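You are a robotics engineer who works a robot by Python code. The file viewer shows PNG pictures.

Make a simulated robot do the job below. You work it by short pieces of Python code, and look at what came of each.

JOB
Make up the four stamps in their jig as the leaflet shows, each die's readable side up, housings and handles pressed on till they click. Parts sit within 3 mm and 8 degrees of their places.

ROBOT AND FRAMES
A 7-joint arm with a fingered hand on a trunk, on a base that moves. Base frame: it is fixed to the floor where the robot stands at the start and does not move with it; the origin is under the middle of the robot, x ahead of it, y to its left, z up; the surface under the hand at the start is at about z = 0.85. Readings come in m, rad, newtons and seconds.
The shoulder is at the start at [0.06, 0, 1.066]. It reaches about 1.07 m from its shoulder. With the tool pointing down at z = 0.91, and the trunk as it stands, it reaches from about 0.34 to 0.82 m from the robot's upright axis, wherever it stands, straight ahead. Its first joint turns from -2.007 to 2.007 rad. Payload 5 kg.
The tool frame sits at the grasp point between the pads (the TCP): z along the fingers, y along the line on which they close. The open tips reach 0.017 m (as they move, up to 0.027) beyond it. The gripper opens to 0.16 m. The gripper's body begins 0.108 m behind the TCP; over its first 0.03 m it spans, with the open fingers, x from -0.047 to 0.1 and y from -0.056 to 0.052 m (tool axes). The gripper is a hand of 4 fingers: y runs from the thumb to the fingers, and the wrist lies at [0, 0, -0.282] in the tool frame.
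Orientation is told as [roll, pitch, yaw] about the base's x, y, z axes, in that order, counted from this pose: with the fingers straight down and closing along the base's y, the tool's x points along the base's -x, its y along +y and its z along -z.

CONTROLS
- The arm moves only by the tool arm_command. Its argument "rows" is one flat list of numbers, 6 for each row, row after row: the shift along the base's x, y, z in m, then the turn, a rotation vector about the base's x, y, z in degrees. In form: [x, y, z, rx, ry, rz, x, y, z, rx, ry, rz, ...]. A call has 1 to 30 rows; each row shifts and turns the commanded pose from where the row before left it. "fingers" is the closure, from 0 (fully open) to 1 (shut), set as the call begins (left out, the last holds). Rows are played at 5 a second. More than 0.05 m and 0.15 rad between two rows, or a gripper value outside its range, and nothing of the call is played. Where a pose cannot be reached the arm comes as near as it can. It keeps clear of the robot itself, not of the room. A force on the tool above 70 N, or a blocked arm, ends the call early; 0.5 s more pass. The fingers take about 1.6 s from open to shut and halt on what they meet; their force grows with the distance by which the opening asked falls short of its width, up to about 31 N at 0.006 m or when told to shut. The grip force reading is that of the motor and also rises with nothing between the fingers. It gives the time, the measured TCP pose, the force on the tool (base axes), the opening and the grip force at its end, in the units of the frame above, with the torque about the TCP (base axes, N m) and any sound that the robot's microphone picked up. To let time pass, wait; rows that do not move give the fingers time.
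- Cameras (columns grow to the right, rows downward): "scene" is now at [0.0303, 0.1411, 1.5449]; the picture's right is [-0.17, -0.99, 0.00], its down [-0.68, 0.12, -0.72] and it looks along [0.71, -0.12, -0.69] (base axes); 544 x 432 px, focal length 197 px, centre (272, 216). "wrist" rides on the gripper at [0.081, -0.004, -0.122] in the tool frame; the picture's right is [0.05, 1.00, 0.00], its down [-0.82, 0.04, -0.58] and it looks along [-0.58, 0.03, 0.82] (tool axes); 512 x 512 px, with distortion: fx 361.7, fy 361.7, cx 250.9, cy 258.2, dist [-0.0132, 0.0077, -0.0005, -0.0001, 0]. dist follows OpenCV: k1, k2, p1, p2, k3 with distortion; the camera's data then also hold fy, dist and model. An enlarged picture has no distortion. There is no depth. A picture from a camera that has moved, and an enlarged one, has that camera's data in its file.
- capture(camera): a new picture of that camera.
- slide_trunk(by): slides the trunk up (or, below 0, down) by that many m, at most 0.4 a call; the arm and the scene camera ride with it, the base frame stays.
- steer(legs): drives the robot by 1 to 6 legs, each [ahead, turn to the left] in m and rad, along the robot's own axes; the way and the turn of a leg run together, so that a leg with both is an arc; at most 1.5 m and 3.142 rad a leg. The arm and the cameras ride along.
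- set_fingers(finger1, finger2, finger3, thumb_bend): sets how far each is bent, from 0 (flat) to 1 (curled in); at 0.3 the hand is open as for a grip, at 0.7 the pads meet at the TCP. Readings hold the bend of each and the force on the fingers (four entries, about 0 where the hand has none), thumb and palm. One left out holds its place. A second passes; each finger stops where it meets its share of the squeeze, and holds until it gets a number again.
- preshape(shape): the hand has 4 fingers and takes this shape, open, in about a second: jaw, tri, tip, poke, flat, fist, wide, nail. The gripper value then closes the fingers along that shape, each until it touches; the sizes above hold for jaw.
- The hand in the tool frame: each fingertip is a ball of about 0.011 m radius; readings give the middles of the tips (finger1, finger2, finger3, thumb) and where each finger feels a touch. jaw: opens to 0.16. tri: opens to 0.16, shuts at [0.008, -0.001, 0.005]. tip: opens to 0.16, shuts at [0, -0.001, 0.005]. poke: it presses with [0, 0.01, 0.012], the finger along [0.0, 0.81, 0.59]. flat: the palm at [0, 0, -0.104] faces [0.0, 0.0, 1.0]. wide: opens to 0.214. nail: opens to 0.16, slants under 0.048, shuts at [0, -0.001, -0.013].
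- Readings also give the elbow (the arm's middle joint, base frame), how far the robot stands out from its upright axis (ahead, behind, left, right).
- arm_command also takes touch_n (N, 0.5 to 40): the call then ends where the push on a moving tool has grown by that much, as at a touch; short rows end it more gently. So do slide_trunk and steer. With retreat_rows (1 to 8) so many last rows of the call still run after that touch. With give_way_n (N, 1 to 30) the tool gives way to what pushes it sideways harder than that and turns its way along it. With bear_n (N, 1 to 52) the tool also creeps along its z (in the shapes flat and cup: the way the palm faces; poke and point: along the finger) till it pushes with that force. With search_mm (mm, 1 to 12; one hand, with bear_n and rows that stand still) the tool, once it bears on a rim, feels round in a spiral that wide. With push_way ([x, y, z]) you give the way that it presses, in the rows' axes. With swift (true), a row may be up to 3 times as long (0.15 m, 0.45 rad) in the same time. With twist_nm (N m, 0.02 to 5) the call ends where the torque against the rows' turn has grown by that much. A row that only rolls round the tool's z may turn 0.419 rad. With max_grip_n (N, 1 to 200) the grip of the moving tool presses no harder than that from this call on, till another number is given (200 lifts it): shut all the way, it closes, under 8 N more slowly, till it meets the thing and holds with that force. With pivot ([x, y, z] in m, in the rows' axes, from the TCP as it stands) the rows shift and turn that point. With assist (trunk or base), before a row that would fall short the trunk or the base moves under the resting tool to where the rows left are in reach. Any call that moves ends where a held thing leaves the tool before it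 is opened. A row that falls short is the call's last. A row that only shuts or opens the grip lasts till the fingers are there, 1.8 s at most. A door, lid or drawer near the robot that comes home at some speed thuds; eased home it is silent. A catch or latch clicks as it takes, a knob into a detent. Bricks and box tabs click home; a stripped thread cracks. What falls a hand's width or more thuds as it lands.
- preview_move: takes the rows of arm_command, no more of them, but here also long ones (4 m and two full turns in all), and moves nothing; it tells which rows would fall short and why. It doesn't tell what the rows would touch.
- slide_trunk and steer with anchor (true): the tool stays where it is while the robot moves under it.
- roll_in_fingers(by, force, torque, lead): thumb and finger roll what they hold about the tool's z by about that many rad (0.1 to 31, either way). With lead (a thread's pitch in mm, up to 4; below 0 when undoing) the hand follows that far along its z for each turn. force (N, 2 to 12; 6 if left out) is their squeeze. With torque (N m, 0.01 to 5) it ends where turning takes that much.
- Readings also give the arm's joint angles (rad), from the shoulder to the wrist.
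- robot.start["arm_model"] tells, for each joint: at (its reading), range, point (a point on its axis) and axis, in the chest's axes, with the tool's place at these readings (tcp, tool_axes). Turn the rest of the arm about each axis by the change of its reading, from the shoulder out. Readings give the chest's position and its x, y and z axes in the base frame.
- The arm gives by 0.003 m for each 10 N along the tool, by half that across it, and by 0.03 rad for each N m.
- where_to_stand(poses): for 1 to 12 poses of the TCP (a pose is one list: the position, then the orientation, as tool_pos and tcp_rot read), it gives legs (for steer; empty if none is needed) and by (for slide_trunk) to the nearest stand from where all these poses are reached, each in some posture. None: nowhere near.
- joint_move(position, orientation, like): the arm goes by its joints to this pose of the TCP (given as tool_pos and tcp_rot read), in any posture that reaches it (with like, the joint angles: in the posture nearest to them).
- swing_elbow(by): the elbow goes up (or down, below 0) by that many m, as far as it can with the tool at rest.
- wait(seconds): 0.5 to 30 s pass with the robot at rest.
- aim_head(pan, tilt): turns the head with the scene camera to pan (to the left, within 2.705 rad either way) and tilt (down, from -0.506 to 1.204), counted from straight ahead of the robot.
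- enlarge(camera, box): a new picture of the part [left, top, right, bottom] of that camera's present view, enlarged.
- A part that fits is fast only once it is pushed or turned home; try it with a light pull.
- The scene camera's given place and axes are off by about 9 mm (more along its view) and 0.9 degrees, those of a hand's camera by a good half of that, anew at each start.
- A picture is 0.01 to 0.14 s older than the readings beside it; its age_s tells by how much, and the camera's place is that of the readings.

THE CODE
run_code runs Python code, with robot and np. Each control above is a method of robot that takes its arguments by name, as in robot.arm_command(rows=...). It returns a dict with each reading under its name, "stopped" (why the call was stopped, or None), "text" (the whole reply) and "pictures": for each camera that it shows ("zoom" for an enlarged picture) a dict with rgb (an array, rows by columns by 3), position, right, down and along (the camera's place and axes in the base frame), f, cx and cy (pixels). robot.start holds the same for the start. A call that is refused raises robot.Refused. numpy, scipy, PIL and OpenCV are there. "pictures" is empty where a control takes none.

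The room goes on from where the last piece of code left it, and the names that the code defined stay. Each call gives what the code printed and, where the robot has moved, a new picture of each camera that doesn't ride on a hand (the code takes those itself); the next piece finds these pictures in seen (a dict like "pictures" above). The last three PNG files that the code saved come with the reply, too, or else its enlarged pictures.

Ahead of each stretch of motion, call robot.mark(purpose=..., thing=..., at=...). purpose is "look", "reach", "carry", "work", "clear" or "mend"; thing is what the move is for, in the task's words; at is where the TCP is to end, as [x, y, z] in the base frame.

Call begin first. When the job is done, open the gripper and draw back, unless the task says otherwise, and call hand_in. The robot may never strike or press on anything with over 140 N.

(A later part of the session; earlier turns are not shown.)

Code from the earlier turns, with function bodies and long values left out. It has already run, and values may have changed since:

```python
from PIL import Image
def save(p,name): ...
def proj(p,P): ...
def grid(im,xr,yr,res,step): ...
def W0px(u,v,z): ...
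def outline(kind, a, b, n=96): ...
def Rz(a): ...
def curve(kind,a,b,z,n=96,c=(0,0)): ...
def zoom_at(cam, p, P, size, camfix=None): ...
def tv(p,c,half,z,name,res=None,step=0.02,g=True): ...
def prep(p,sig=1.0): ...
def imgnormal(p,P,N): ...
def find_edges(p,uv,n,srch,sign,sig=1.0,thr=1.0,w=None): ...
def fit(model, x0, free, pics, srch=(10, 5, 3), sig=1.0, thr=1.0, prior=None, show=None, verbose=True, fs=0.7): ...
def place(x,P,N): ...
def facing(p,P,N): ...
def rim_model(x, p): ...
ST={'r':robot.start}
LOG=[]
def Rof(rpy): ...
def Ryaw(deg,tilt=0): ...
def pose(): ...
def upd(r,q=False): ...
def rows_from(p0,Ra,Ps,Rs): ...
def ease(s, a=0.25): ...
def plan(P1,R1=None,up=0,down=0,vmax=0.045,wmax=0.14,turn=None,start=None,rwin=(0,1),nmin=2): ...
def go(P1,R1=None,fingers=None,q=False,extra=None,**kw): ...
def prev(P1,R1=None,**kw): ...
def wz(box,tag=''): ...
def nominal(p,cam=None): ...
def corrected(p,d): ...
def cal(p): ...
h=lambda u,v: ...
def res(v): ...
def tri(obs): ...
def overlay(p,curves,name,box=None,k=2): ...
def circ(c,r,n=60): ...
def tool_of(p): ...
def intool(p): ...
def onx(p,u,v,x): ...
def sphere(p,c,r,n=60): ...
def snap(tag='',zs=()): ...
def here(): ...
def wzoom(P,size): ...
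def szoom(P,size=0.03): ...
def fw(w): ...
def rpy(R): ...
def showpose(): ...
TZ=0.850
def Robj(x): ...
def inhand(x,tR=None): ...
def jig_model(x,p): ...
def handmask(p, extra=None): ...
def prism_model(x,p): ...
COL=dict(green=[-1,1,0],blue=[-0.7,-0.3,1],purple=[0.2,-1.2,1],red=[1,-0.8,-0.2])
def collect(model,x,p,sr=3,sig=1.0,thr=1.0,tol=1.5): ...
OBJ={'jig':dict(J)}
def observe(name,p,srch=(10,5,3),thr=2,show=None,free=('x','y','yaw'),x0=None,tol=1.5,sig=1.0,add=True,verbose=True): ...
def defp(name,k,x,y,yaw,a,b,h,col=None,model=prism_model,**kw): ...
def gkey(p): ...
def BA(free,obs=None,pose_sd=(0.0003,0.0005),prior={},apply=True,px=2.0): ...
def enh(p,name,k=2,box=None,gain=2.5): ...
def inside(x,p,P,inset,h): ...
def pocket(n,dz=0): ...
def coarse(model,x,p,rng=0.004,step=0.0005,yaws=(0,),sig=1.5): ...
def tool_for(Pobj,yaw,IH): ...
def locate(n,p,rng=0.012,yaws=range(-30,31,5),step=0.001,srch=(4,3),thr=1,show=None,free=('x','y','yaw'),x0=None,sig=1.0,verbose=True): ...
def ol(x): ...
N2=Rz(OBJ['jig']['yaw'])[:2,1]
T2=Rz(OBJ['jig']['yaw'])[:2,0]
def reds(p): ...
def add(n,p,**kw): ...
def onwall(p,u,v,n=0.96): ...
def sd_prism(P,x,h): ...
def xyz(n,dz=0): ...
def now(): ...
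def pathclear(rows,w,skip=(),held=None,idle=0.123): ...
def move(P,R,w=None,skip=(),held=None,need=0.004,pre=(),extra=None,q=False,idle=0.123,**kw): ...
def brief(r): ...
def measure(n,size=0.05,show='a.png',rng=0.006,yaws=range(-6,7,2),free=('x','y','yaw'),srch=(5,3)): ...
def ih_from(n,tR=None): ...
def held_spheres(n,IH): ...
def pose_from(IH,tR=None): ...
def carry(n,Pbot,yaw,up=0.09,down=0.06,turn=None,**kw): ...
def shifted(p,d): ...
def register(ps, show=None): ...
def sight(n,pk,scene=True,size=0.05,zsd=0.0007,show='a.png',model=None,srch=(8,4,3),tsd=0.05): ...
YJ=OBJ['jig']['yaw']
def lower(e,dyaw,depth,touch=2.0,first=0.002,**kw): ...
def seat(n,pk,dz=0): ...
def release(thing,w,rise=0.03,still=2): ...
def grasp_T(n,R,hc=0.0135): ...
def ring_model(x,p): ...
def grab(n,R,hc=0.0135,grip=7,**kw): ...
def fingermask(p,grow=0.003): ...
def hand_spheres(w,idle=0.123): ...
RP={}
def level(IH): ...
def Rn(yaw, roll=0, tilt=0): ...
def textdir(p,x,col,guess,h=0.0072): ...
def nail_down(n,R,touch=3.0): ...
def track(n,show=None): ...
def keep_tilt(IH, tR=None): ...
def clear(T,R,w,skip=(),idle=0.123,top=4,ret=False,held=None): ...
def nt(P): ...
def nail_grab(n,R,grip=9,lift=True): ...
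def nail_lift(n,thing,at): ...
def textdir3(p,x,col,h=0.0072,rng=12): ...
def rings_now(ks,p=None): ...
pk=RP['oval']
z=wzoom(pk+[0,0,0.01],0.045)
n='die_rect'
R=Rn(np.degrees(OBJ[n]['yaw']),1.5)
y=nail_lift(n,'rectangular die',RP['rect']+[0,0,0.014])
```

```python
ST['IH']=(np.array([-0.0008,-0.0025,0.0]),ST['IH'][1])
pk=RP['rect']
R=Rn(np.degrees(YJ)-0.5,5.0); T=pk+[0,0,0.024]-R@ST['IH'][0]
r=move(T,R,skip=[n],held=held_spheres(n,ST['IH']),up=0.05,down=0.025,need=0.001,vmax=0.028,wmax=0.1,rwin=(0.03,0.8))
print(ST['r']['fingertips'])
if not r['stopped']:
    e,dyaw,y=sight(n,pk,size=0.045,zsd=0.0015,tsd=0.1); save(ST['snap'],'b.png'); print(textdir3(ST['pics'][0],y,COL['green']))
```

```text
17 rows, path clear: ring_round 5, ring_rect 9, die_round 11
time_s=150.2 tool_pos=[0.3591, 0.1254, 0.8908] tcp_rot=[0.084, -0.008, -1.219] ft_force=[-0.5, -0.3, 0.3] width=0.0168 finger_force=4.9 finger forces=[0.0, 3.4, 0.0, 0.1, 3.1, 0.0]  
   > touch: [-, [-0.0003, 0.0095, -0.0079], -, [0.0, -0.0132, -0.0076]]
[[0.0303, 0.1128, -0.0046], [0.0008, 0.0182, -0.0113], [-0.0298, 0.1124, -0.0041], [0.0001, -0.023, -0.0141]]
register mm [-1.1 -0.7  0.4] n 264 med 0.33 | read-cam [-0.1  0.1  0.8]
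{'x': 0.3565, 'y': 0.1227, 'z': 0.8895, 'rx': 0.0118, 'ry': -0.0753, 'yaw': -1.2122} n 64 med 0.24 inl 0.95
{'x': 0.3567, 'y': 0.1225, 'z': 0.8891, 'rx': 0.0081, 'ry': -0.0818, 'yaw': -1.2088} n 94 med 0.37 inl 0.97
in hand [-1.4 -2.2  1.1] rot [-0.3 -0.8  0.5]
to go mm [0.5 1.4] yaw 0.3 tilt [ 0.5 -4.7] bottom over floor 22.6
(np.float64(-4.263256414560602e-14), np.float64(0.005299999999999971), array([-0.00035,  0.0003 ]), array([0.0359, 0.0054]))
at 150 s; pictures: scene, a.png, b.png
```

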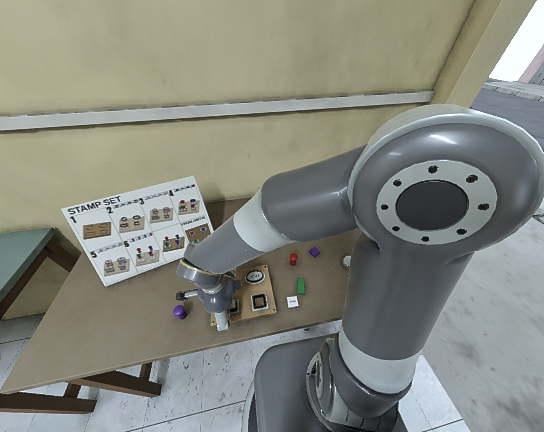

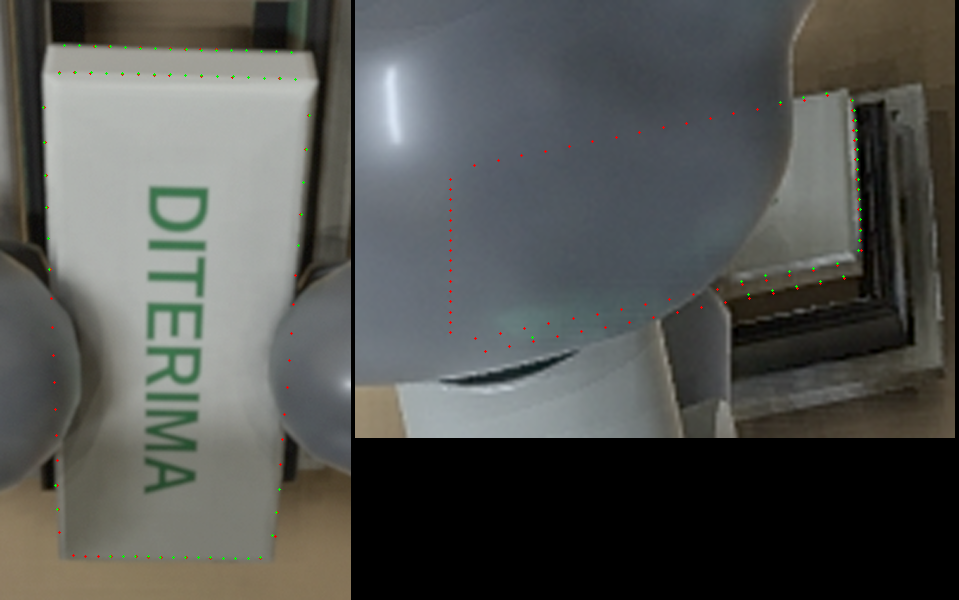

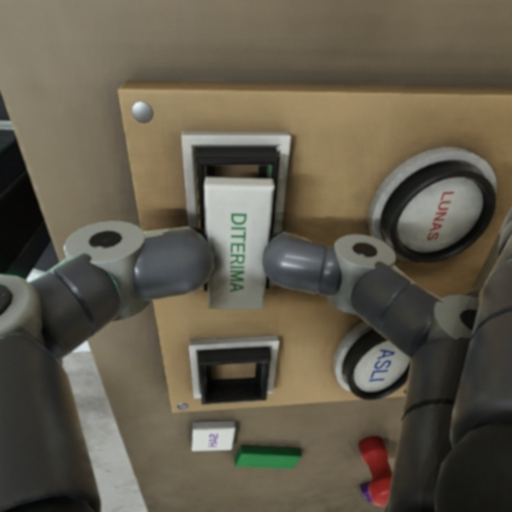

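```python
def lower(e,dyaw,depth,touch=2.0,first=0.002,rot=(0,0),**kw):
    rows=[e[0],e[1],-first,np.degrees(rot[0]),np.degrees(rot[1]),np.degrees(dyaw)]; d=depth-first
    while d>1e-6:
        s=min(d,0.003 if d>0.007 else 0.002); rows+=[0,0,-s,0,0,0]; d-=s
    r=upd(robot.arm_command(rows=[float(a) for a in rows],touch_n=touch,**kw)); x=pose_from(ST['IH']); print('part at',{k:round(float(v),4) for k,v in x.items()}); return r
r=lower(e,dyaw,y['z']-pk[2]-0.0138,touch=2.0,first=0.002,rot=(-0.55*y['rx'],-0.55*y['ry']))
e,dyaw,y=sight(n,pk,size=0.045,zsd=0.001,tsd=0.03)
```

```text
time_s=151.7 tool_pos=[0.3599, 0.1272, 0.8818] tcp_rot=[0.041, 0.007, -1.209] ft_force=[-0.2, -0.8, 0.2] width=0.0154 finger_force=5.1 finger forces=[0.1, 4.0, 0.0, 0.1, 3.9, 0.0]  
   > touch: [-, [0.0009, 0.0101, -0.0062], -, [-0.0003, -0.0139, -0.0079]]
part at {'x': 0.3591, 'y': 0.1242, 'z': 0.8809, 'yaw': -1.2016, 'rx': 0.0046, 'ry': -0.0359}
register mm [-2.   0.9 -0.3] n 232 med 0.53 | read-cam [-1.3  1.8 -0.5]
{'x': 0.3578, 'y': 0.1244, 'z': 0.8808, 'rx': 0.0019, 'ry': -0.0326, 'yaw': -1.2007} n 64 med 0.26 inl 0.98
{'x': 0.3579, 'y': 0.1242, 'z': 0.8804, 'rx': -0.0035, 'ry': -0.0334, 'yaw': -1.1989} n 95 med 0.22 inl 0.98
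in hand [-1.6 -2.   1.6] rot [-0.6 -1.2  0.6]
to go mm [-0.7 -0.2] yaw -0.2 tilt [-0.2 -1.9] bottom over floor 13.9
at 152 s; pictures: scene, a.png
```

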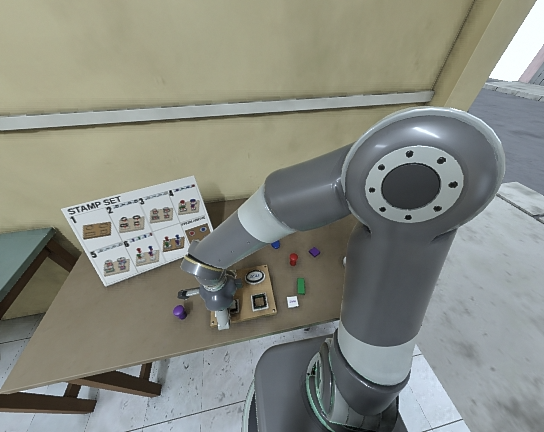

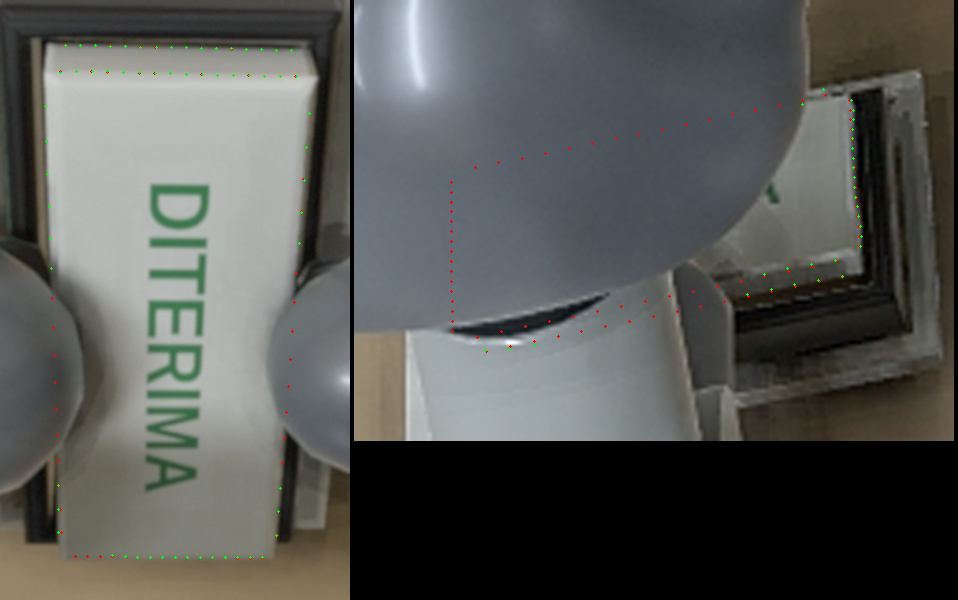

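```python
r=upd(robot.arm_command(rows=[-0.0009,-0.0003,-0.0004,0,0,0]))
robot.mark(purpose='clear',thing='rectangular die',at=(pk+[0,0,0.02]).tolist())
r=upd(robot.arm_command(rows=[0]*6,fingers=fw(0.044)))
z=wzoom(pk+[0,0,0.01],0.05); enh(z,'c.png',gain=1.3)
OBJ['die_rect'].update(x=pk[0],y=pk[1],z=pk[2]+0.002,yaw=YJ)
print(OBJ['die_sq'],nt(xyz('die_sq')),ST['r']['joint angles'],ST['r']['chest position'])
```

```text
time_s=152.1 tool_pos=[0.3595, 0.1262, 0.8808] tcp_rot=[0.041, 0.007, -1.209] ft_force=[0.0, -0.1, -0.4] width=0.0154 finger_force=4.8 finger forces=[0.0, 4.1, 0.0, 0.1, 3.9, 0.0]  
   > touch: [-, [-0.0004, 0.0097, -0.0075], -, [-0.0001, -0.0134, -0.0085]]
time_s=153.6 tool_pos=[0.3595, 0.1262, 0.8808] tcp_rot=[0.041, 0.007, -1.209] ft_force=[0.2, 0.6, 0.1] width=0.0425 finger_force=0.0 finger forces=[0.0, 0.0, 0.1, 0.0, 0.0, 0.1]  
   > mean force: [-0.02, 0.11, 0.15]
{'k': 'r', 'x': np.float64(0.42053187220270666), 'y': np.float64(-0.08533890604258881), 'z': 0.85, 'yaw': np.float64(-1.289966080546731), 'a': np.float64(0.017145527794831486), 'b': np.float64(0.01707800616517885), 'h': np.float64(0.0061685662850024595), 'col': None, '_med': np.float64(0.26017090984961655), '_n': 80} [0.362 0.23  0.85 ] [0.309, 0.243, 1.201, 2.374, -0.611, 0.798, 0.965] [0.1522, -0.2228, 1.063]
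at 154 s; pictures: scene, c.png
```

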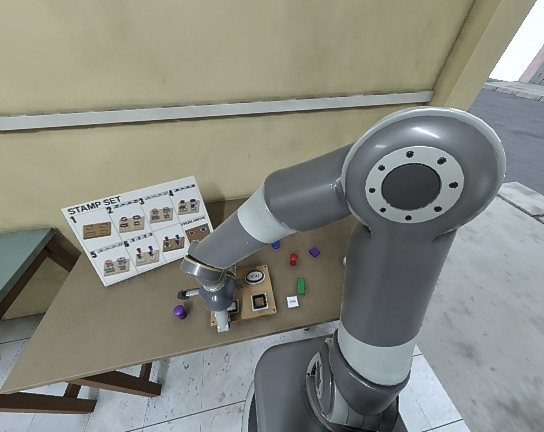

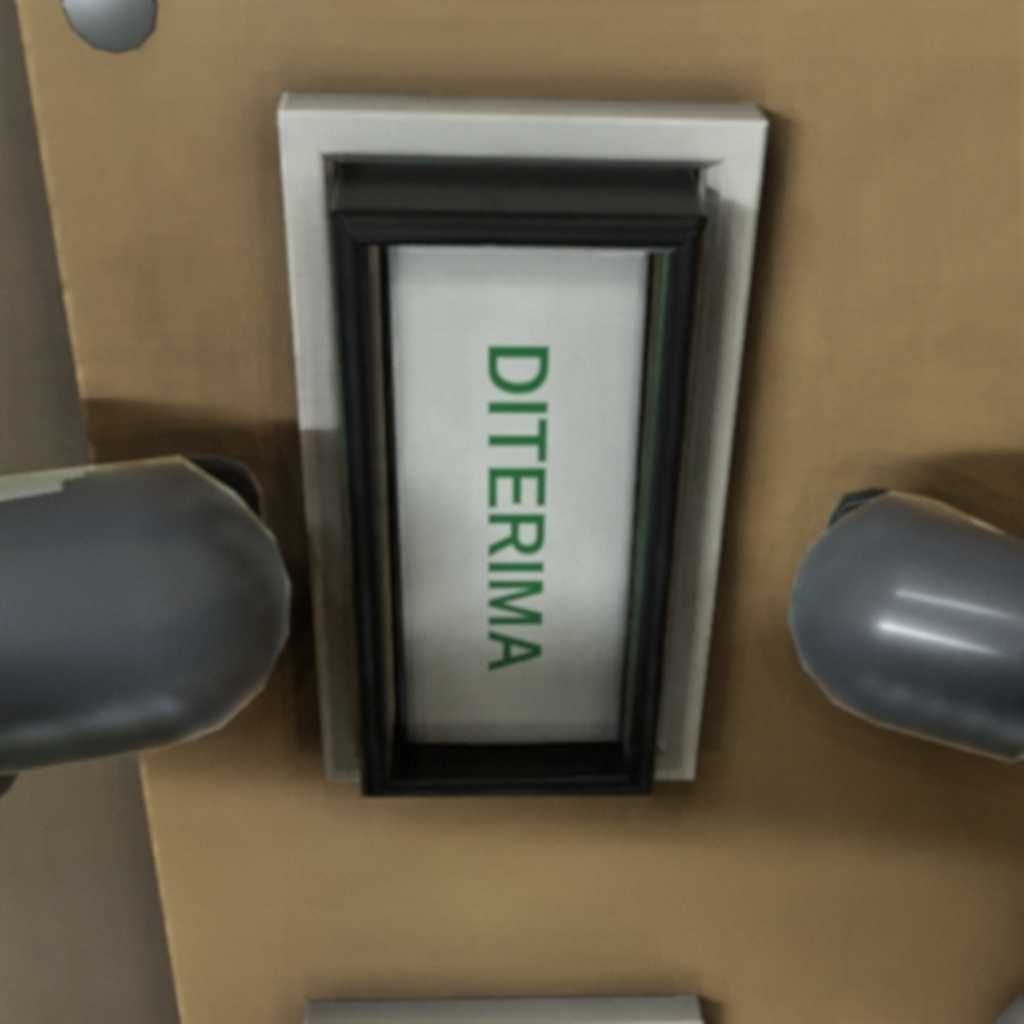

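```python
def P_nt(n_,t_,z): return np.r_[N2*n_+T2*t_,z]
def seq_rows(poses,start=None):
    t,R=start or now(); return rows_from(t,R,[np.array(p[0]) for p in poses],[p[1] for p in poses])
def pv(poses,short=True):
    tx=robot.preview_move(rows=seq_rows(poses))['text']; print(tx.split('\n')[0][:420])
n='die_sq'; yd=np.degrees(OBJ[n]['yaw']); D=xyz(n)
for back in (0,0.08,0.15,0.22):
    o=np.r_[N2*back,0]; t,R=now()
    ps=[(t+[0,0,0.06],R)]+[(D+o+[0.05,0.05,0.09],Rn(yd-a,0,0)) for a in (60,)]+[(D+o+[0,0,0.07],Rn(yd-120,0,20)),(D+o+[0,0,0.05],Rn(yd-180,0,38)),(D+o,Rn(yd-180,0,38))]
    for k,tl in enumerate((20,0,-20,-40,-55,-68)):
        ps.append((D+o+np.r_[T2*0.22*min(1,(k+1)/4),0.03],Rn(yd-180,0,tl)))
    print('back',back,end=': '); pv(ps)
print(Rn(yd-180,0,38).round(2))
```

```text
back 0: would fall short: row 4, 5, 6, 7, 8, 9, 10, 11 (row 4: the arm would meet the robot's body; short by 0.013 m and 0.681 rad; the last pose is in reach with the trunk moved by 0.05 m; with assist the robot looks for a place from which the rows are in reach)
back 0.08: every row is in reach
back 0.15: every row is in reach
back 0.22: every row is in reach
[[ 0.22 -0.96 -0.17]
 [-0.76 -0.28  0.59]
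 [-0.62  0.   -0.79]]
at 154 s; pictures: scene
```

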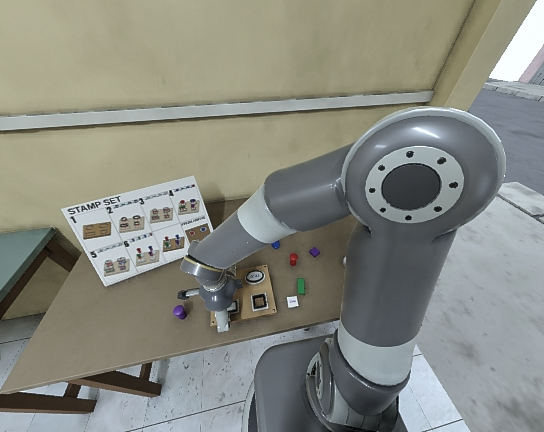

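```python
t,R=now(); robot.mark(purpose='clear',thing='rectangular die',at=(t+[0,0,0.055]).tolist())
r=upd(robot.arm_command(rows=[0,0,0.008,0,0,0, 0,0,0.02,0,0,0, 0,0,0.02,0,0,0, 0,0,0.007,0,0,0]))
robot.mark(purpose='mend',thing='square die',at=(now()[0]-np.r_[N2*0.12,0]).tolist())
r=upd(robot.steer(legs=[[-0.12,0]])); print(r['robot x, y, heading'],r['chest position'])
Sj=szoom(P_nt(0.40,0.15,0.86),0.15); Image.fromarray(Sj['rgb']).resize((1088,864),Image.LANCZOS).save('c.png')
s=szoom(xyz(n)); y=locate(n,s,rng=0.004,yaws=(0,),sig=0.6)
```

```text
time_s=155.0 tool_pos=[0.3593, 0.1267, 0.9361] tcp_rot=[0.041, 0.01, -1.208] ft_force=[0.4, 0.3, 0.1] width=0.0424 finger_force=0.0 finger forces=[0.0, 0.0, 0.1, 0.0, 0.0, 0.0]  
time_s=156.2 tool_pos=[0.2456, 0.0866, 0.9357] tcp_rot=[0.042, 0.007, -1.211] ft_force=[-0.4, 0.1, 0.6] width=0.0424 finger_force=0.0 finger forces=[0.0, 0.0, 0.0, 0.1, 0.0, 0.0]  
[0.0384, -0.263, 0.342] [0.0387, -0.2623, 1.0647]
die_sq numpy/_core/fromnumeric.py:3860: RuntimeWarning: Mean of empty slice.
  return _methods._mean(a, axis=axis, dtype=dtype,
numpy/_core/_methods.py:144: RuntimeWarning: invalid value encountered in scalar divide
  ret = ret.dtype.type(ret / rcount)
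{'x': 0.4235, 'y': -0.0823, 'yaw': -1.29} n 0 med nan inl nan
at 156 s; pictures: scene, c.png
```

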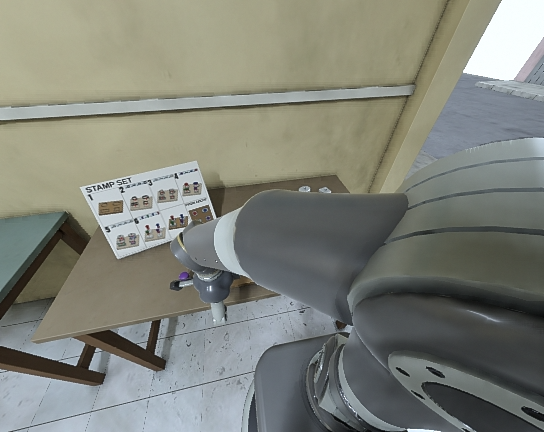

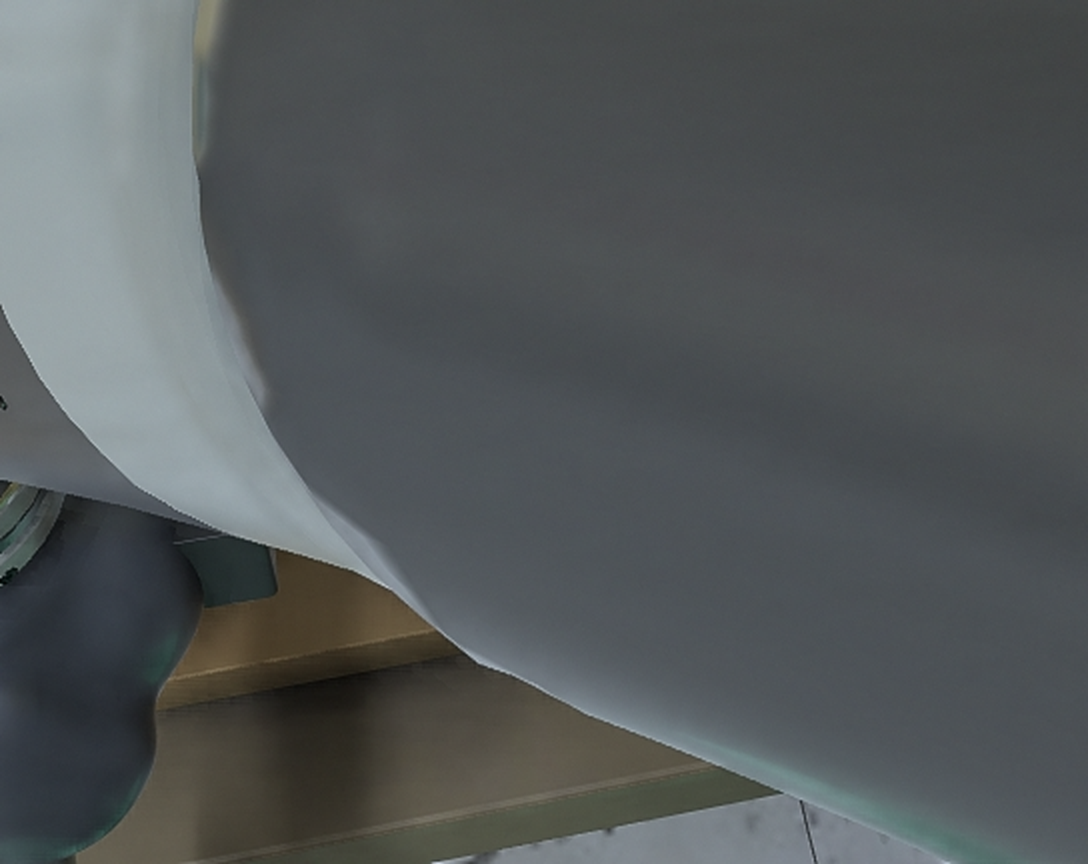

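```python
def table_clear(T,R,w,pinch=False):
    S=hand_spheres(w); 
    if not pinch:
        m=(np.abs(S[:,0])<0.001)&(S[:,2]>-0.02)&(np.abs(S[:,1])<w/2+0.026); S=S[~m]
    P=S[:,:3]@R.T+T; dn=np.maximum(0.285-P[:,:2]@N2,0); dz=P[:,2]-TZ
    d=np.where(dz>0,np.hypot(dn,dz),np.where(dn>0,dn,dz))-S[:,3]; i=d.argmin(); return round(d[i]*1000,1),S[i].round(3).tolist()
BALL=np.array([0,0,-0.0128])
ux=Rz(OBJ[n]['yaw'])[:,0]
Rg=Rn(yd-180,0,40); Tg=xyz(n,0.013)+0.004*ux-Rg@BALL
clear(Tg,Rg,0.044,skip=[n]); print(table_clear(Tg,Rg,0.044))
robot.mark(purpose='mend',thing='square die',at=Tg.tolist())
move(Tg+[0,0,0.022],Rg,w=0.044,up=0.02,down=0.07,turn=-185,rwin=(0,0.88))
print(ST['r']['joint angles'],ST['r']['elbow'])
measure(n); save(ST['snap'],'b.png')
```

```text
clear: pad_rect 8, handle red 43, jig 50, ring_sq 84
(np.float64(5.0), [0.0, -0.046, -0.02, 0.014])
26 rows, path clear: die_sq 21, pad_rect 22, ring_sq 47
time_s=162.4 tool_pos=[0.4204, -0.0824, 0.8743] tcp_rot=[0.003, -0.697, 1.855] ft_force=[0.0, 0.7, -0.3] width=0.0424 finger_force=0.0 finger forces=[0.0, 0.0, 0.0, 0.1, 0.0, 0.0]  
[0.902, 0.37, 0.576, 2.339, 0.403, 0.96, 2.07] [0.2508, -0.3137, 1.4153]
die_sq {'x': 0.4196, 'y': -0.0852, 'yaw': -1.2662} n 80 med 0.74 inl 0.75
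  shift mm [-0.8  0.9] deg 1.4
at 162 s; pictures: scene, a.png, b.png
```

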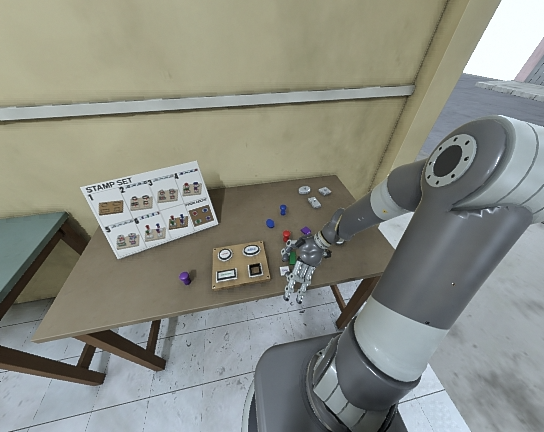

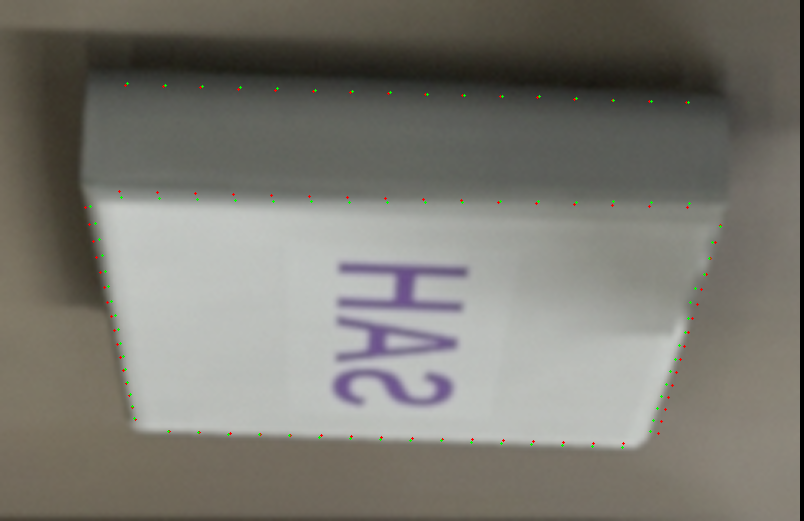

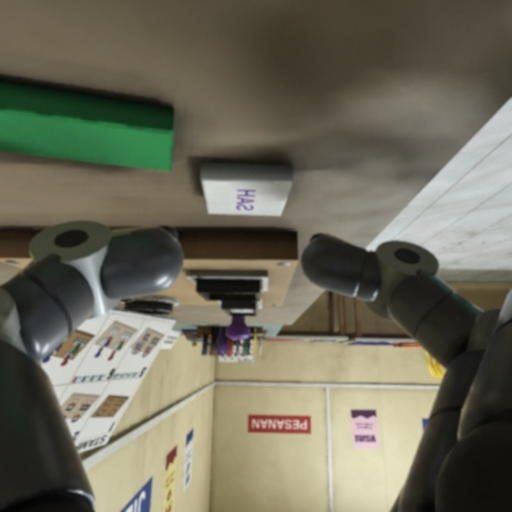

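```python
s=szoom(xyz(n)); s['reading']=LOG[-1]; fingermask(s); OBJ[n]=locate(n,s,rng=0.003,step=0.0005,yaws=(-2,0,2),sig=0.6)
yd=np.degrees(OBJ[n]['yaw']); ux=Rz(OBJ[n]['yaw'])[:,0]
Rg=Rn(yd-180,0.5,40); Tg=xyz(n,0.013)+0.004*ux-Rg@BALL
move(Tg+[0,0,0.006],Rg,skip=[n],down=0.01,vmax=0.01,need=0.001); e=Tg-now()[0]; print((e*1000).round(1))
r=upd(robot.arm_command(rows=[float(e[0]*0.7),float(e[1]*0.7),-0.002,0,0,0]+[0,0,-0.0015,0,0,0]*5,touch_n=3.0)); print(((now()[0]-Tg)*1000).round(1))
z=wzoom(xyz(n,0.004),0.04); enh(z,'a.png',gain=1.4); s=szoom(xyz(n)); enh(s,'b.png',k=5,box=(180,130,370,290),gain=1.2)
```

```text
die_sq {'x': 0.4203, 'y': -0.0852, 'yaw': -1.2935} n 54 med 0.23 inl 1.0
3 rows, path clear: pad_rect 11, handle red 44, jig 50
time_s=163.3 tool_pos=[0.4191, -0.0801, 0.8587] tcp_rot=[0.003, -0.695, 1.846] ft_force=[1.3, 0.8, -1.1] width=0.0424 finger_force=0.0 finger forces=[0.0, 0.0, 0.0, 0.0, 0.1, 0.0]  
[ 0.3 -0.4 -6.3]
time_s=165.1 tool_pos=[0.4186, -0.0805, 0.8534] tcp_rot=[0.001, -0.695, 1.848] ft_force=[-0.1, 0.0, 2.0] width=0.0428 finger_force=0.1 finger forces=[0.0, 0.0, 0.0, 0.0, 1.9, 0.0] STOP: stopped in row 6: the force on the tool changed by as much as was aske
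   > touch: [-, -, -, [0.0076, -0.0262, -0.0019]]
[ 0.1 -0.2  0.8]
at 165 s; pictures: scene, a.png, b.png
```

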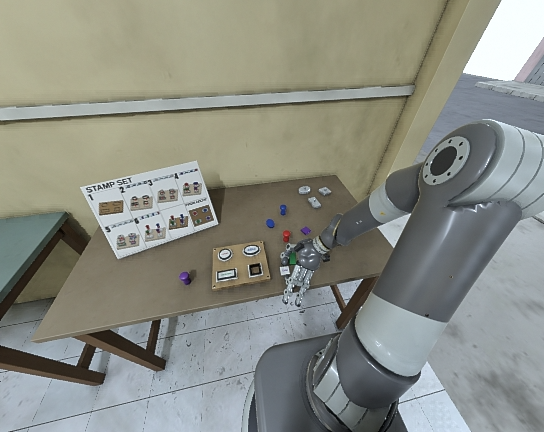

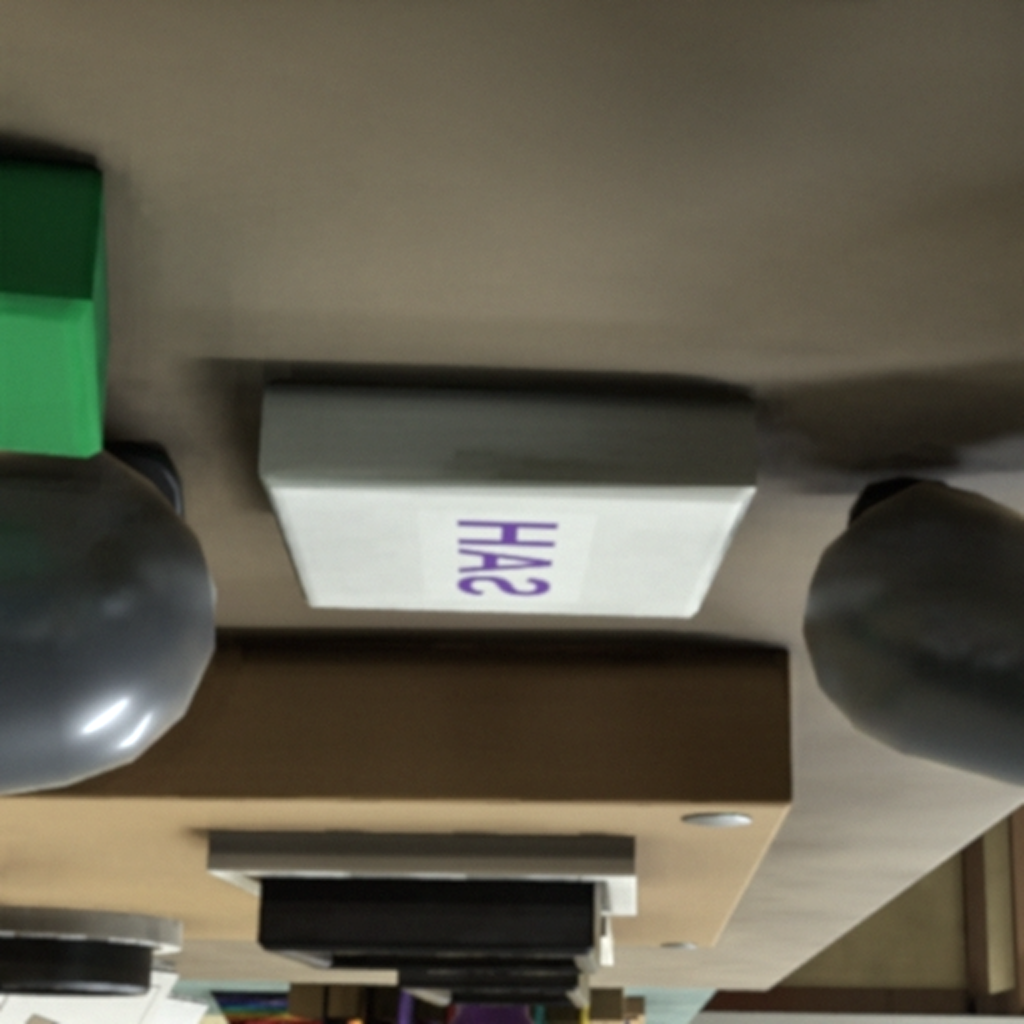

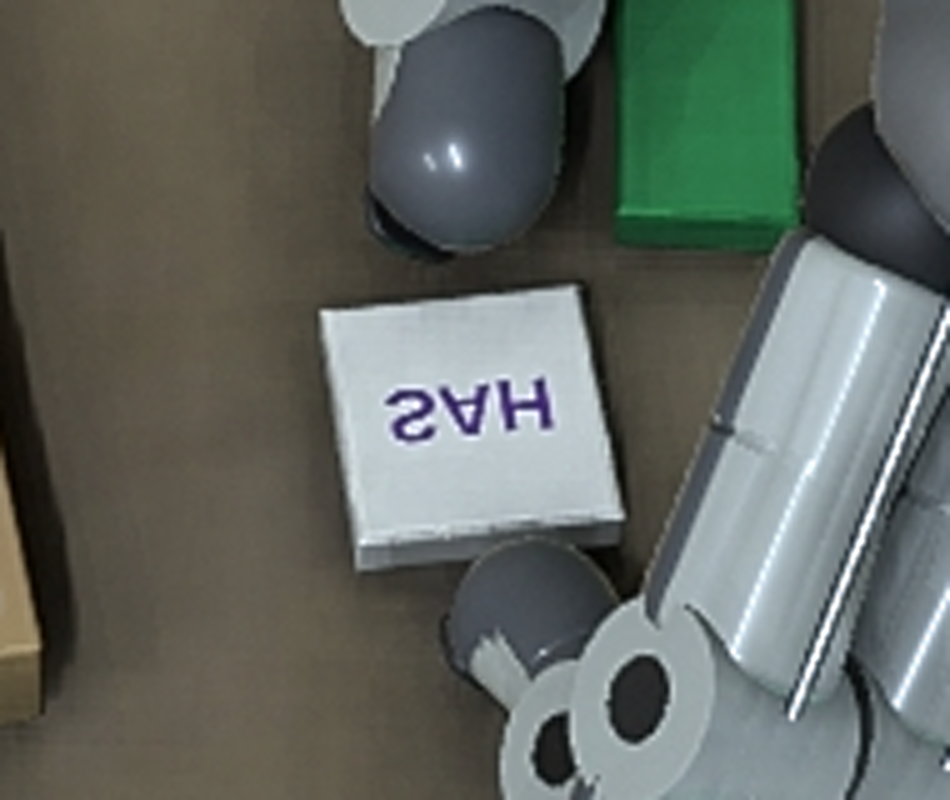

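```python
r=upd(robot.arm_command(rows=[0]*30,fingers=1.0,max_grip_n=9,bear_n=3,push_way=[0,0,-1])); print(((now()[0]-Tg)*1000).round(1),r['fingertips'])
ST['IH']=ih_from(n); print(ST['IH'][0])
r=upd(robot.arm_command(rows=[0,0,0.003,0,0,0, 0,0,0.005,0,0,0, 0,0,0.005,0,0,0])); print(r['fingertips'])
z=wzoom(xyz(n,0.016),0.04); enh(z,'a.png',gain=1.4); s=szoom(xyz(n,0.012)); enh(s,'b.png',k=5,box=(180,130,370,290),gain=1.2)
y=track(n,'c.png')
```

```text
time_s=167.2 tool_pos=[0.4178, -0.0807, 0.854] tcp_rot=[0.003, -0.695, 1.848] ft_force=[-0.8, 0.2, 2.5] width=0.0259 finger_force=5.1 finger forces=[0.0, 4.5, 0.1, 0.0, 4.8, 0.1]  
   > mean force: [-0.39, 0.34, 3.16]
   > touch: [-, [0.0029, 0.0151, -0.0065], -, [0.0053, -0.0197, -0.0056]]
[-1.6 -0.1  1.2] [[0.03, 0.1093, -0.0045], [0.0001, 0.0222, -0.0123], [-0.0299, 0.1103, -0.0039], [-0.0005, -0.0267, -0.0137]]
[ 0.00632045 -0.00172298  0.00042288]
time_s=168.1 tool_pos=[0.4178, -0.0791, 0.8655] tcp_rot=[0.003, -0.693, 1.846] ft_force=[0.0, 0.6, -0.2] width=0.0253 finger_force=4.3 finger forces=[0.1, 3.8, 0.1, 0.0, 3.9, 0.0]  
   > touch: [-, [0.0036, 0.0153, -0.0051], -, [0.0022, -0.0191, -0.0046]]
[[0.0301, 0.1051, -0.0013], [0.0001, 0.0222, -0.0123], [-0.031, 0.1062, -0.0004], [-0.0005, -0.0267, -0.0137]]
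in hand [11.9  0.9 -9.9] rot [  -2.3  -40.5 -178. ]
at 168 s; pictures: scene, a.png, b.png, c.png
```

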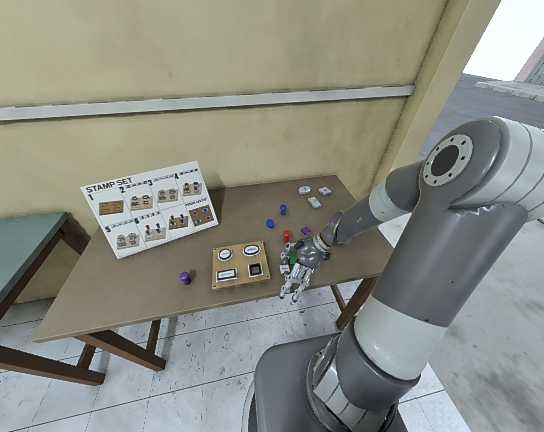

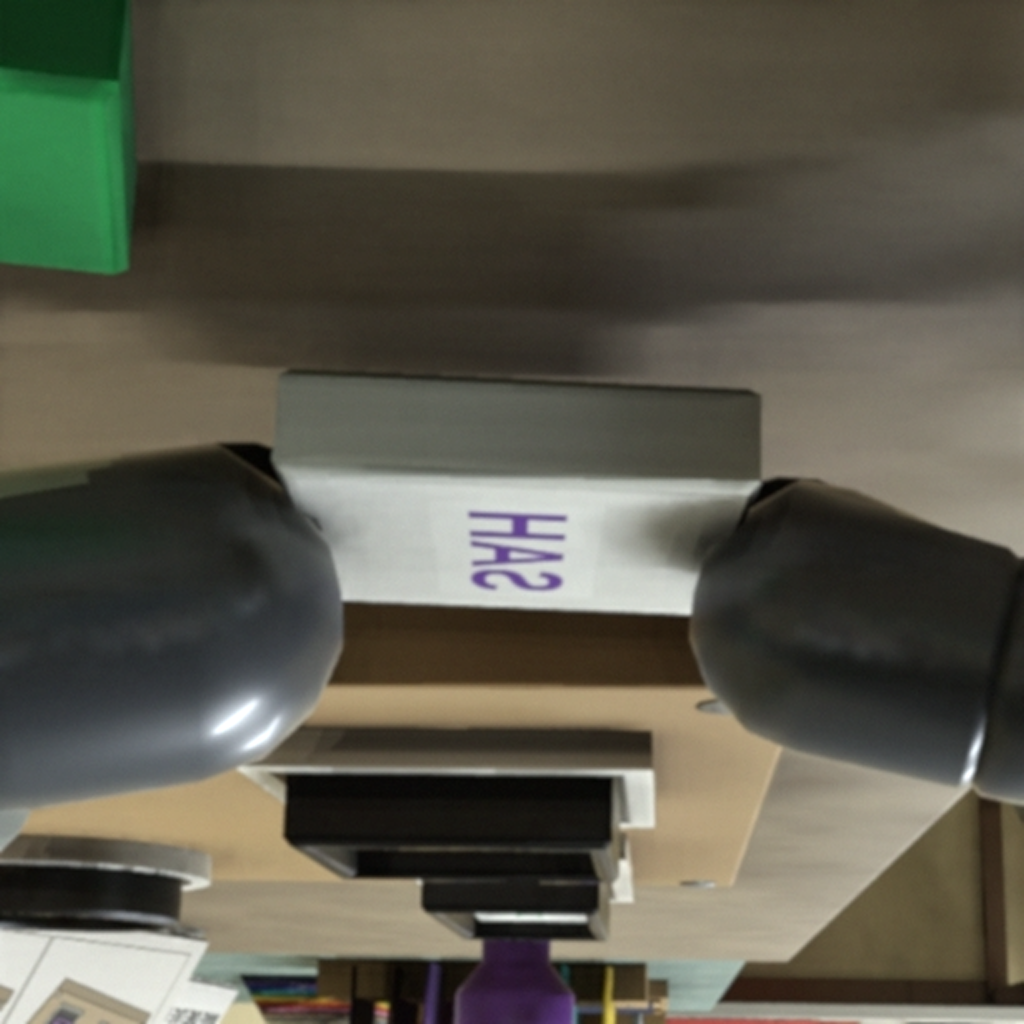

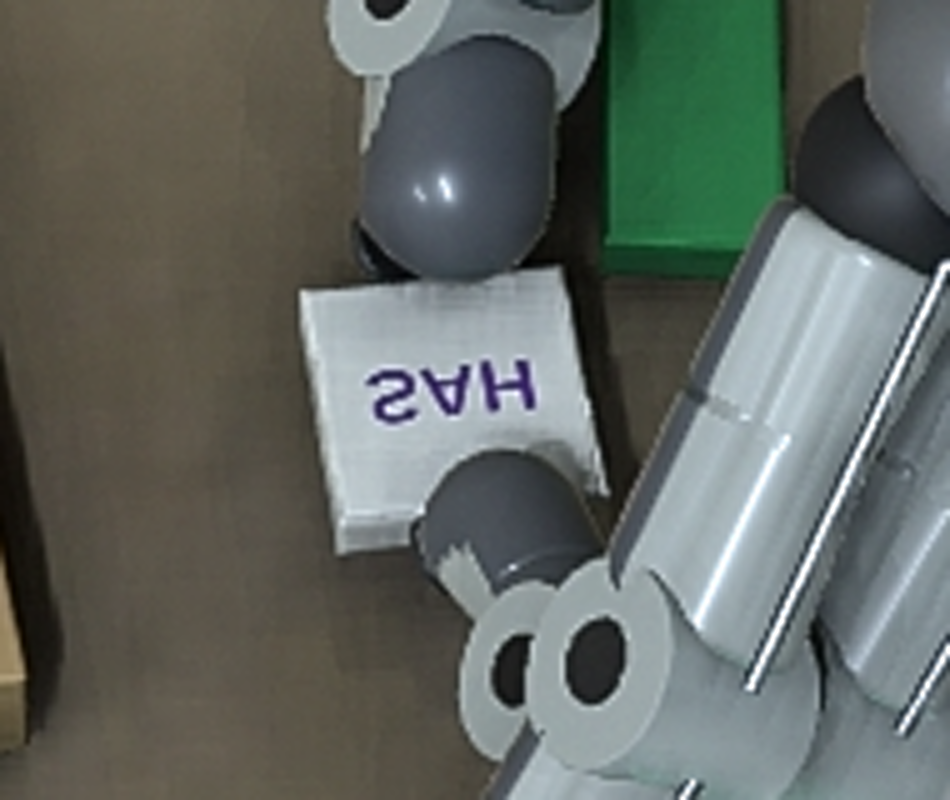

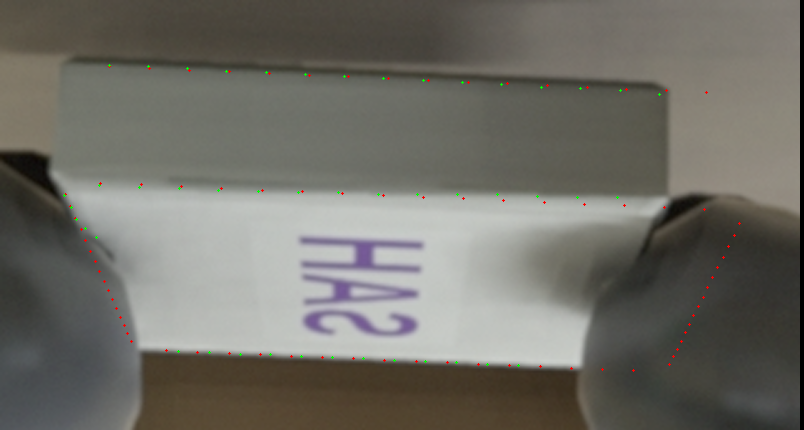

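```python
ST['IH']=(np.array([0.0063,-0.0017,0.0004]),Rg.T@Rz(OBJ[n]['yaw']))
cin=ST['IH'][0]+ST['IH'][1]@[0,0,0.004]
t,R=now(); C0=t+R@cin; C1=P_nt(0.355,0.45,TZ+0.0178+0.005)
N=19; poses=[]
for k in range(1,N+1):
    u=float(ease(k/N,0.12)); s_=float(ease(min(1,k/(N-3)),0.2))
    Rk=Rn(yd-180,0.5,40-106*u); C=C0+(C1-C0)*s_; C[2]=C0[2]+(C1[2]-C0[2])*min(1,k/4)+0.004*np.sin(np.pi*k/N); poses.append((C-Rk@cin,Rk))
for k in range(0,N,2):
    T,R=poses[k]; o=clear(T,R,0.026,skip=[n],ret=True,held=held_spheres(n,ST['IH']))[:2]; print(k,[(a,round(b*1000)) for a,b in o],table_clear(T,R,0.026,True))
pv(poses); rows=seq_rows(poses); print(np.abs(np.reshape(rows,(-1,6))).max(0))
```

```text
0 [('pad_rect', 15), ('jig', 43)] (np.float64(13.6), [0.03, 0.1, 0.003, 0.012])
2 [('pad_rect', 14), ('handle red', 58)] (np.float64(15.4), [0.03, 0.1, 0.003, 0.012])
4 [('pad_rect', 10), ('handle red', 66)] (np.float64(19.4), [0.03, 0.1, 0.003, 0.012])
6 [('pad_rect', 32), ('handle red', 77)] (np.float64(21.5), [-0.03, 0.1, 0.003, 0.012])
8 [('pad_rect', 63), ('handle red', 89)] (np.float64(18.1), [-0.03, 0.1, 0.003, 0.012])
10 [('pad_rect', 87), ('h_round', 91)] (np.float64(16.3), [-0.03, 0.1, 0.003, 0.012])
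12 [('h_round', 66), ('pad_rect', 84)] (np.float64(16.4), [-0.03, 0.1, 0.003, 0.012])
14 [('h_round', 51), ('pad_rect', 54)] (np.float64(17.0), [0.0, -0.025, -0.014, 0.013])
16 [('pad_rect', 21), ('h_round', 49)] (np.float64(13.3), [0.0, -0.025, -0.014, 0.013])
18 [('pad_rect', 8), ('h_round', 48)] (np.float64(4.1), [-0.055, 0.01, -0.15, 0.025])
every row is in reach
[0.005777 0.016749 0.00242  6.097492 1.735671 0.351314]
at 168 s; pictures: scene
```

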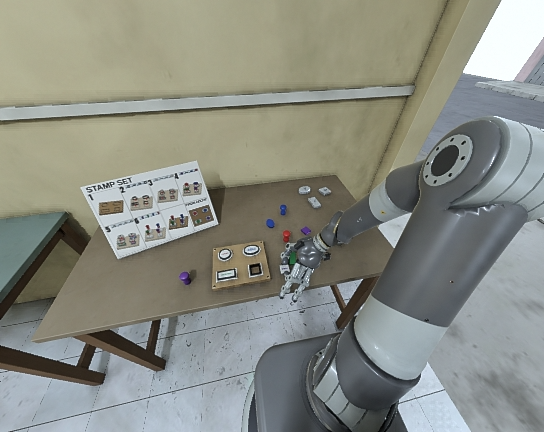

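```python
robot.mark(purpose='mend',thing='square die',at=poses[-1][0].tolist())
r=upd(robot.arm_command(rows=rows[:6*16])); print(r['joint angles'],r['elbow'],np.degrees(r['tcp_rot']))
t,R=now(); s=szoom(t+R@[0,0,-0.07],0.15); SF=s
S=hand_spheres(0.026)[-7:-2]
overlay(s,[sphere(s,t+R@q[:3],q[3]) for q in S],'a.png')
z=wzoom(t,0.04); enh(z,'b.png',gain=1.3,k=1)
```

```text
time_s=173.0 tool_pos=[0.4926, -0.2925, 0.8708] tcp_rot=[0.002, 0.942, 1.839] ft_force=[0.1, 0.6, -0.1] width=0.0245 finger_force=3.8 finger forces=[0.0, 2.9, 0.1, 0.1, 3.4, 0.0]  
   > touch: [-, [0.0044, 0.0159, -0.0054], -, [0.003, -0.018, -0.0027]]
[-1.208, 1.084, -1.257, 2.337, -0.012, 0.625, 3.023] [0.1386, 0.1014, 1.2344] [  0.11459156  53.9726243  105.36693852]
at 173 s; pictures: scene, a.png, b.png
```

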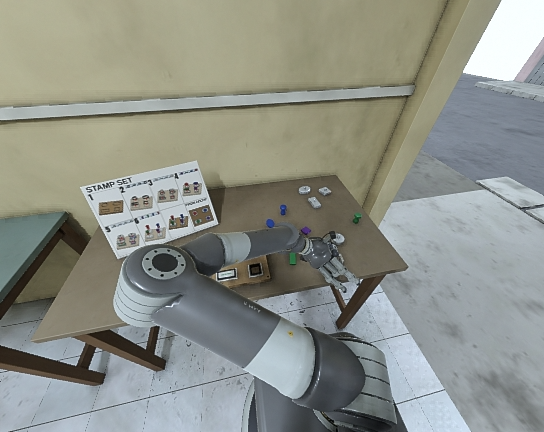

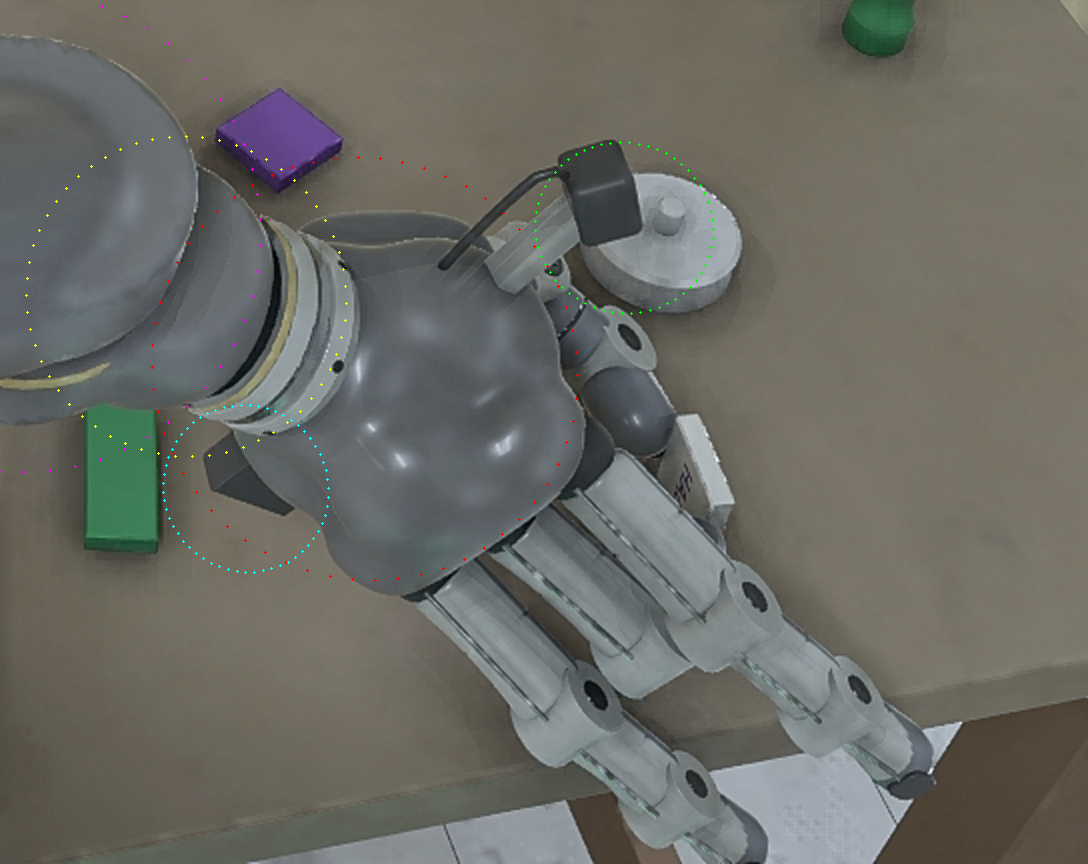

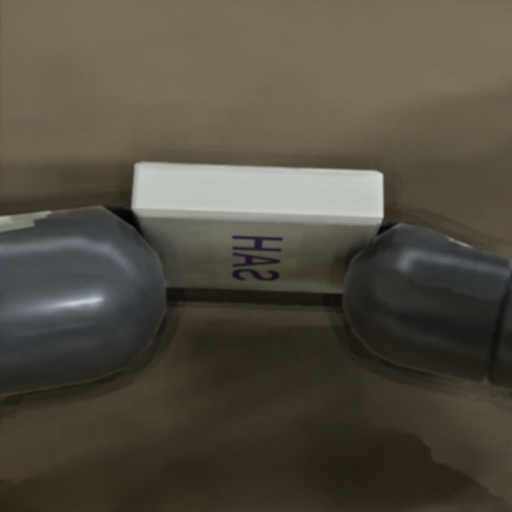

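```python
r=now()
print({k:(np.round(v,4) if not isinstance(v,(str,dict,type(None))) else None) for k,v in r.items() if k not in('text','pictures')} if isinstance(r,dict) else r)
```

```text
(array([ 0.4919499 , -0.2934177 ,  0.87092108]), array([[ 0.1560195 , -0.96413512,  0.21471235],
       [-0.56505075, -0.26541131, -0.78120067],
       [ 0.81017008,  0.00055917, -0.58619461]]))
at 173 s; pictures: none, as the robot has not moved
```

```python
p=snap(); save(p['rgb'],'a.png') if False else None
import inspect
print(np.round(np.reshape(rows[6*16:],(-1,6)),4))
print(OBJ['die_sq'])
print({k:v for k,v in ST['r'].items() if k not in ('text','pictures')})
t,R=now()
from PIL import Image
Image.fromarray(p['rgb']).save('a.png')
s=szoom(t,0.10); Image.fromarray(s['rgb']).save('b.png')
z=wzoom(t,0.06); Image.fromarray(z['rgb']).save('c.png')
```

```text
[[ 0.0001 -0.0005 -0.0006 -5.9927 -1.7058 -0.    ]
 [ 0.0001 -0.0003 -0.0006 -4.0115 -1.1419  0.    ]
 [ 0.     -0.0001 -0.0006 -1.3372 -0.3806 -0.    ]]
{'k': 'r', 'x': np.float64(0.42030753215870237), 'y': np.float64(-0.08516075842791684), 'z': 0.85, 'yaw': np.float64(-1.2934779037068123), 'a': np.float64(0.017145527794831486), 'b': np.float64(0.01707800616517885), 'h': np.float64(0.0061685662850024595), 'col': None, '_med': np.float64(0.23034852542522954), '_n': 54}
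{'stopped': None, 'time_s': 173.0, 'tool_pos': [0.4926, -0.2925, 0.8708], 'tcp_rot': [0.002, 0.942, 1.839], 'ft_force': [0.1, 0.6, -0.1], 'ft_torque': [0.0, -0.01, 0.03], 'width': 0.0245, 'finger_force': 3.8, 'shape': 'nail', 'bend': [0.2, 0.7, 0.2, 0.53], 'finger forces': [0.0, 2.9, 0.1, 0.1, 3.4, 0.0], 'fingertips': [[0.0296, 0.1037, -0.001], [-0.0002, 0.0223, -0.0105], [-0.0297, 0.104, 0.0002], [-0.0005, -0.0267, -0.0137]], 'touch': [None, [0.0044, 0.0159, -0.0054], None, [0.003, -0.018, -0.0027]], 'joint angles': [-1.208, 1.084, -1.257, 2.337, -0.012, 0.625, 3.023], 'elbow': [0.1386, 0.1014, 1.2344], "joints allow a turn about the tool's z of": [0.873, -6.283], 'trunk travel left (down, up)': [-0.674, 0.316], 'robot x, y, heading': [0.0384, -0.2629, 0.342], 'stands out': [0.512, 0.302, 0.4, 0.345], 'chest position': [0.0388, -0.2629, 1.0642], 'chest axes': [[0.9424, 0.3346, -0.0002], [-0.3346, 0.9424, -0.0002], [0.0001, 0.0003, 1.0]], 'head pan, tilt': [-0.171, 0.763]}
at 173 s; pictures: a.png, b.png, c.png
```

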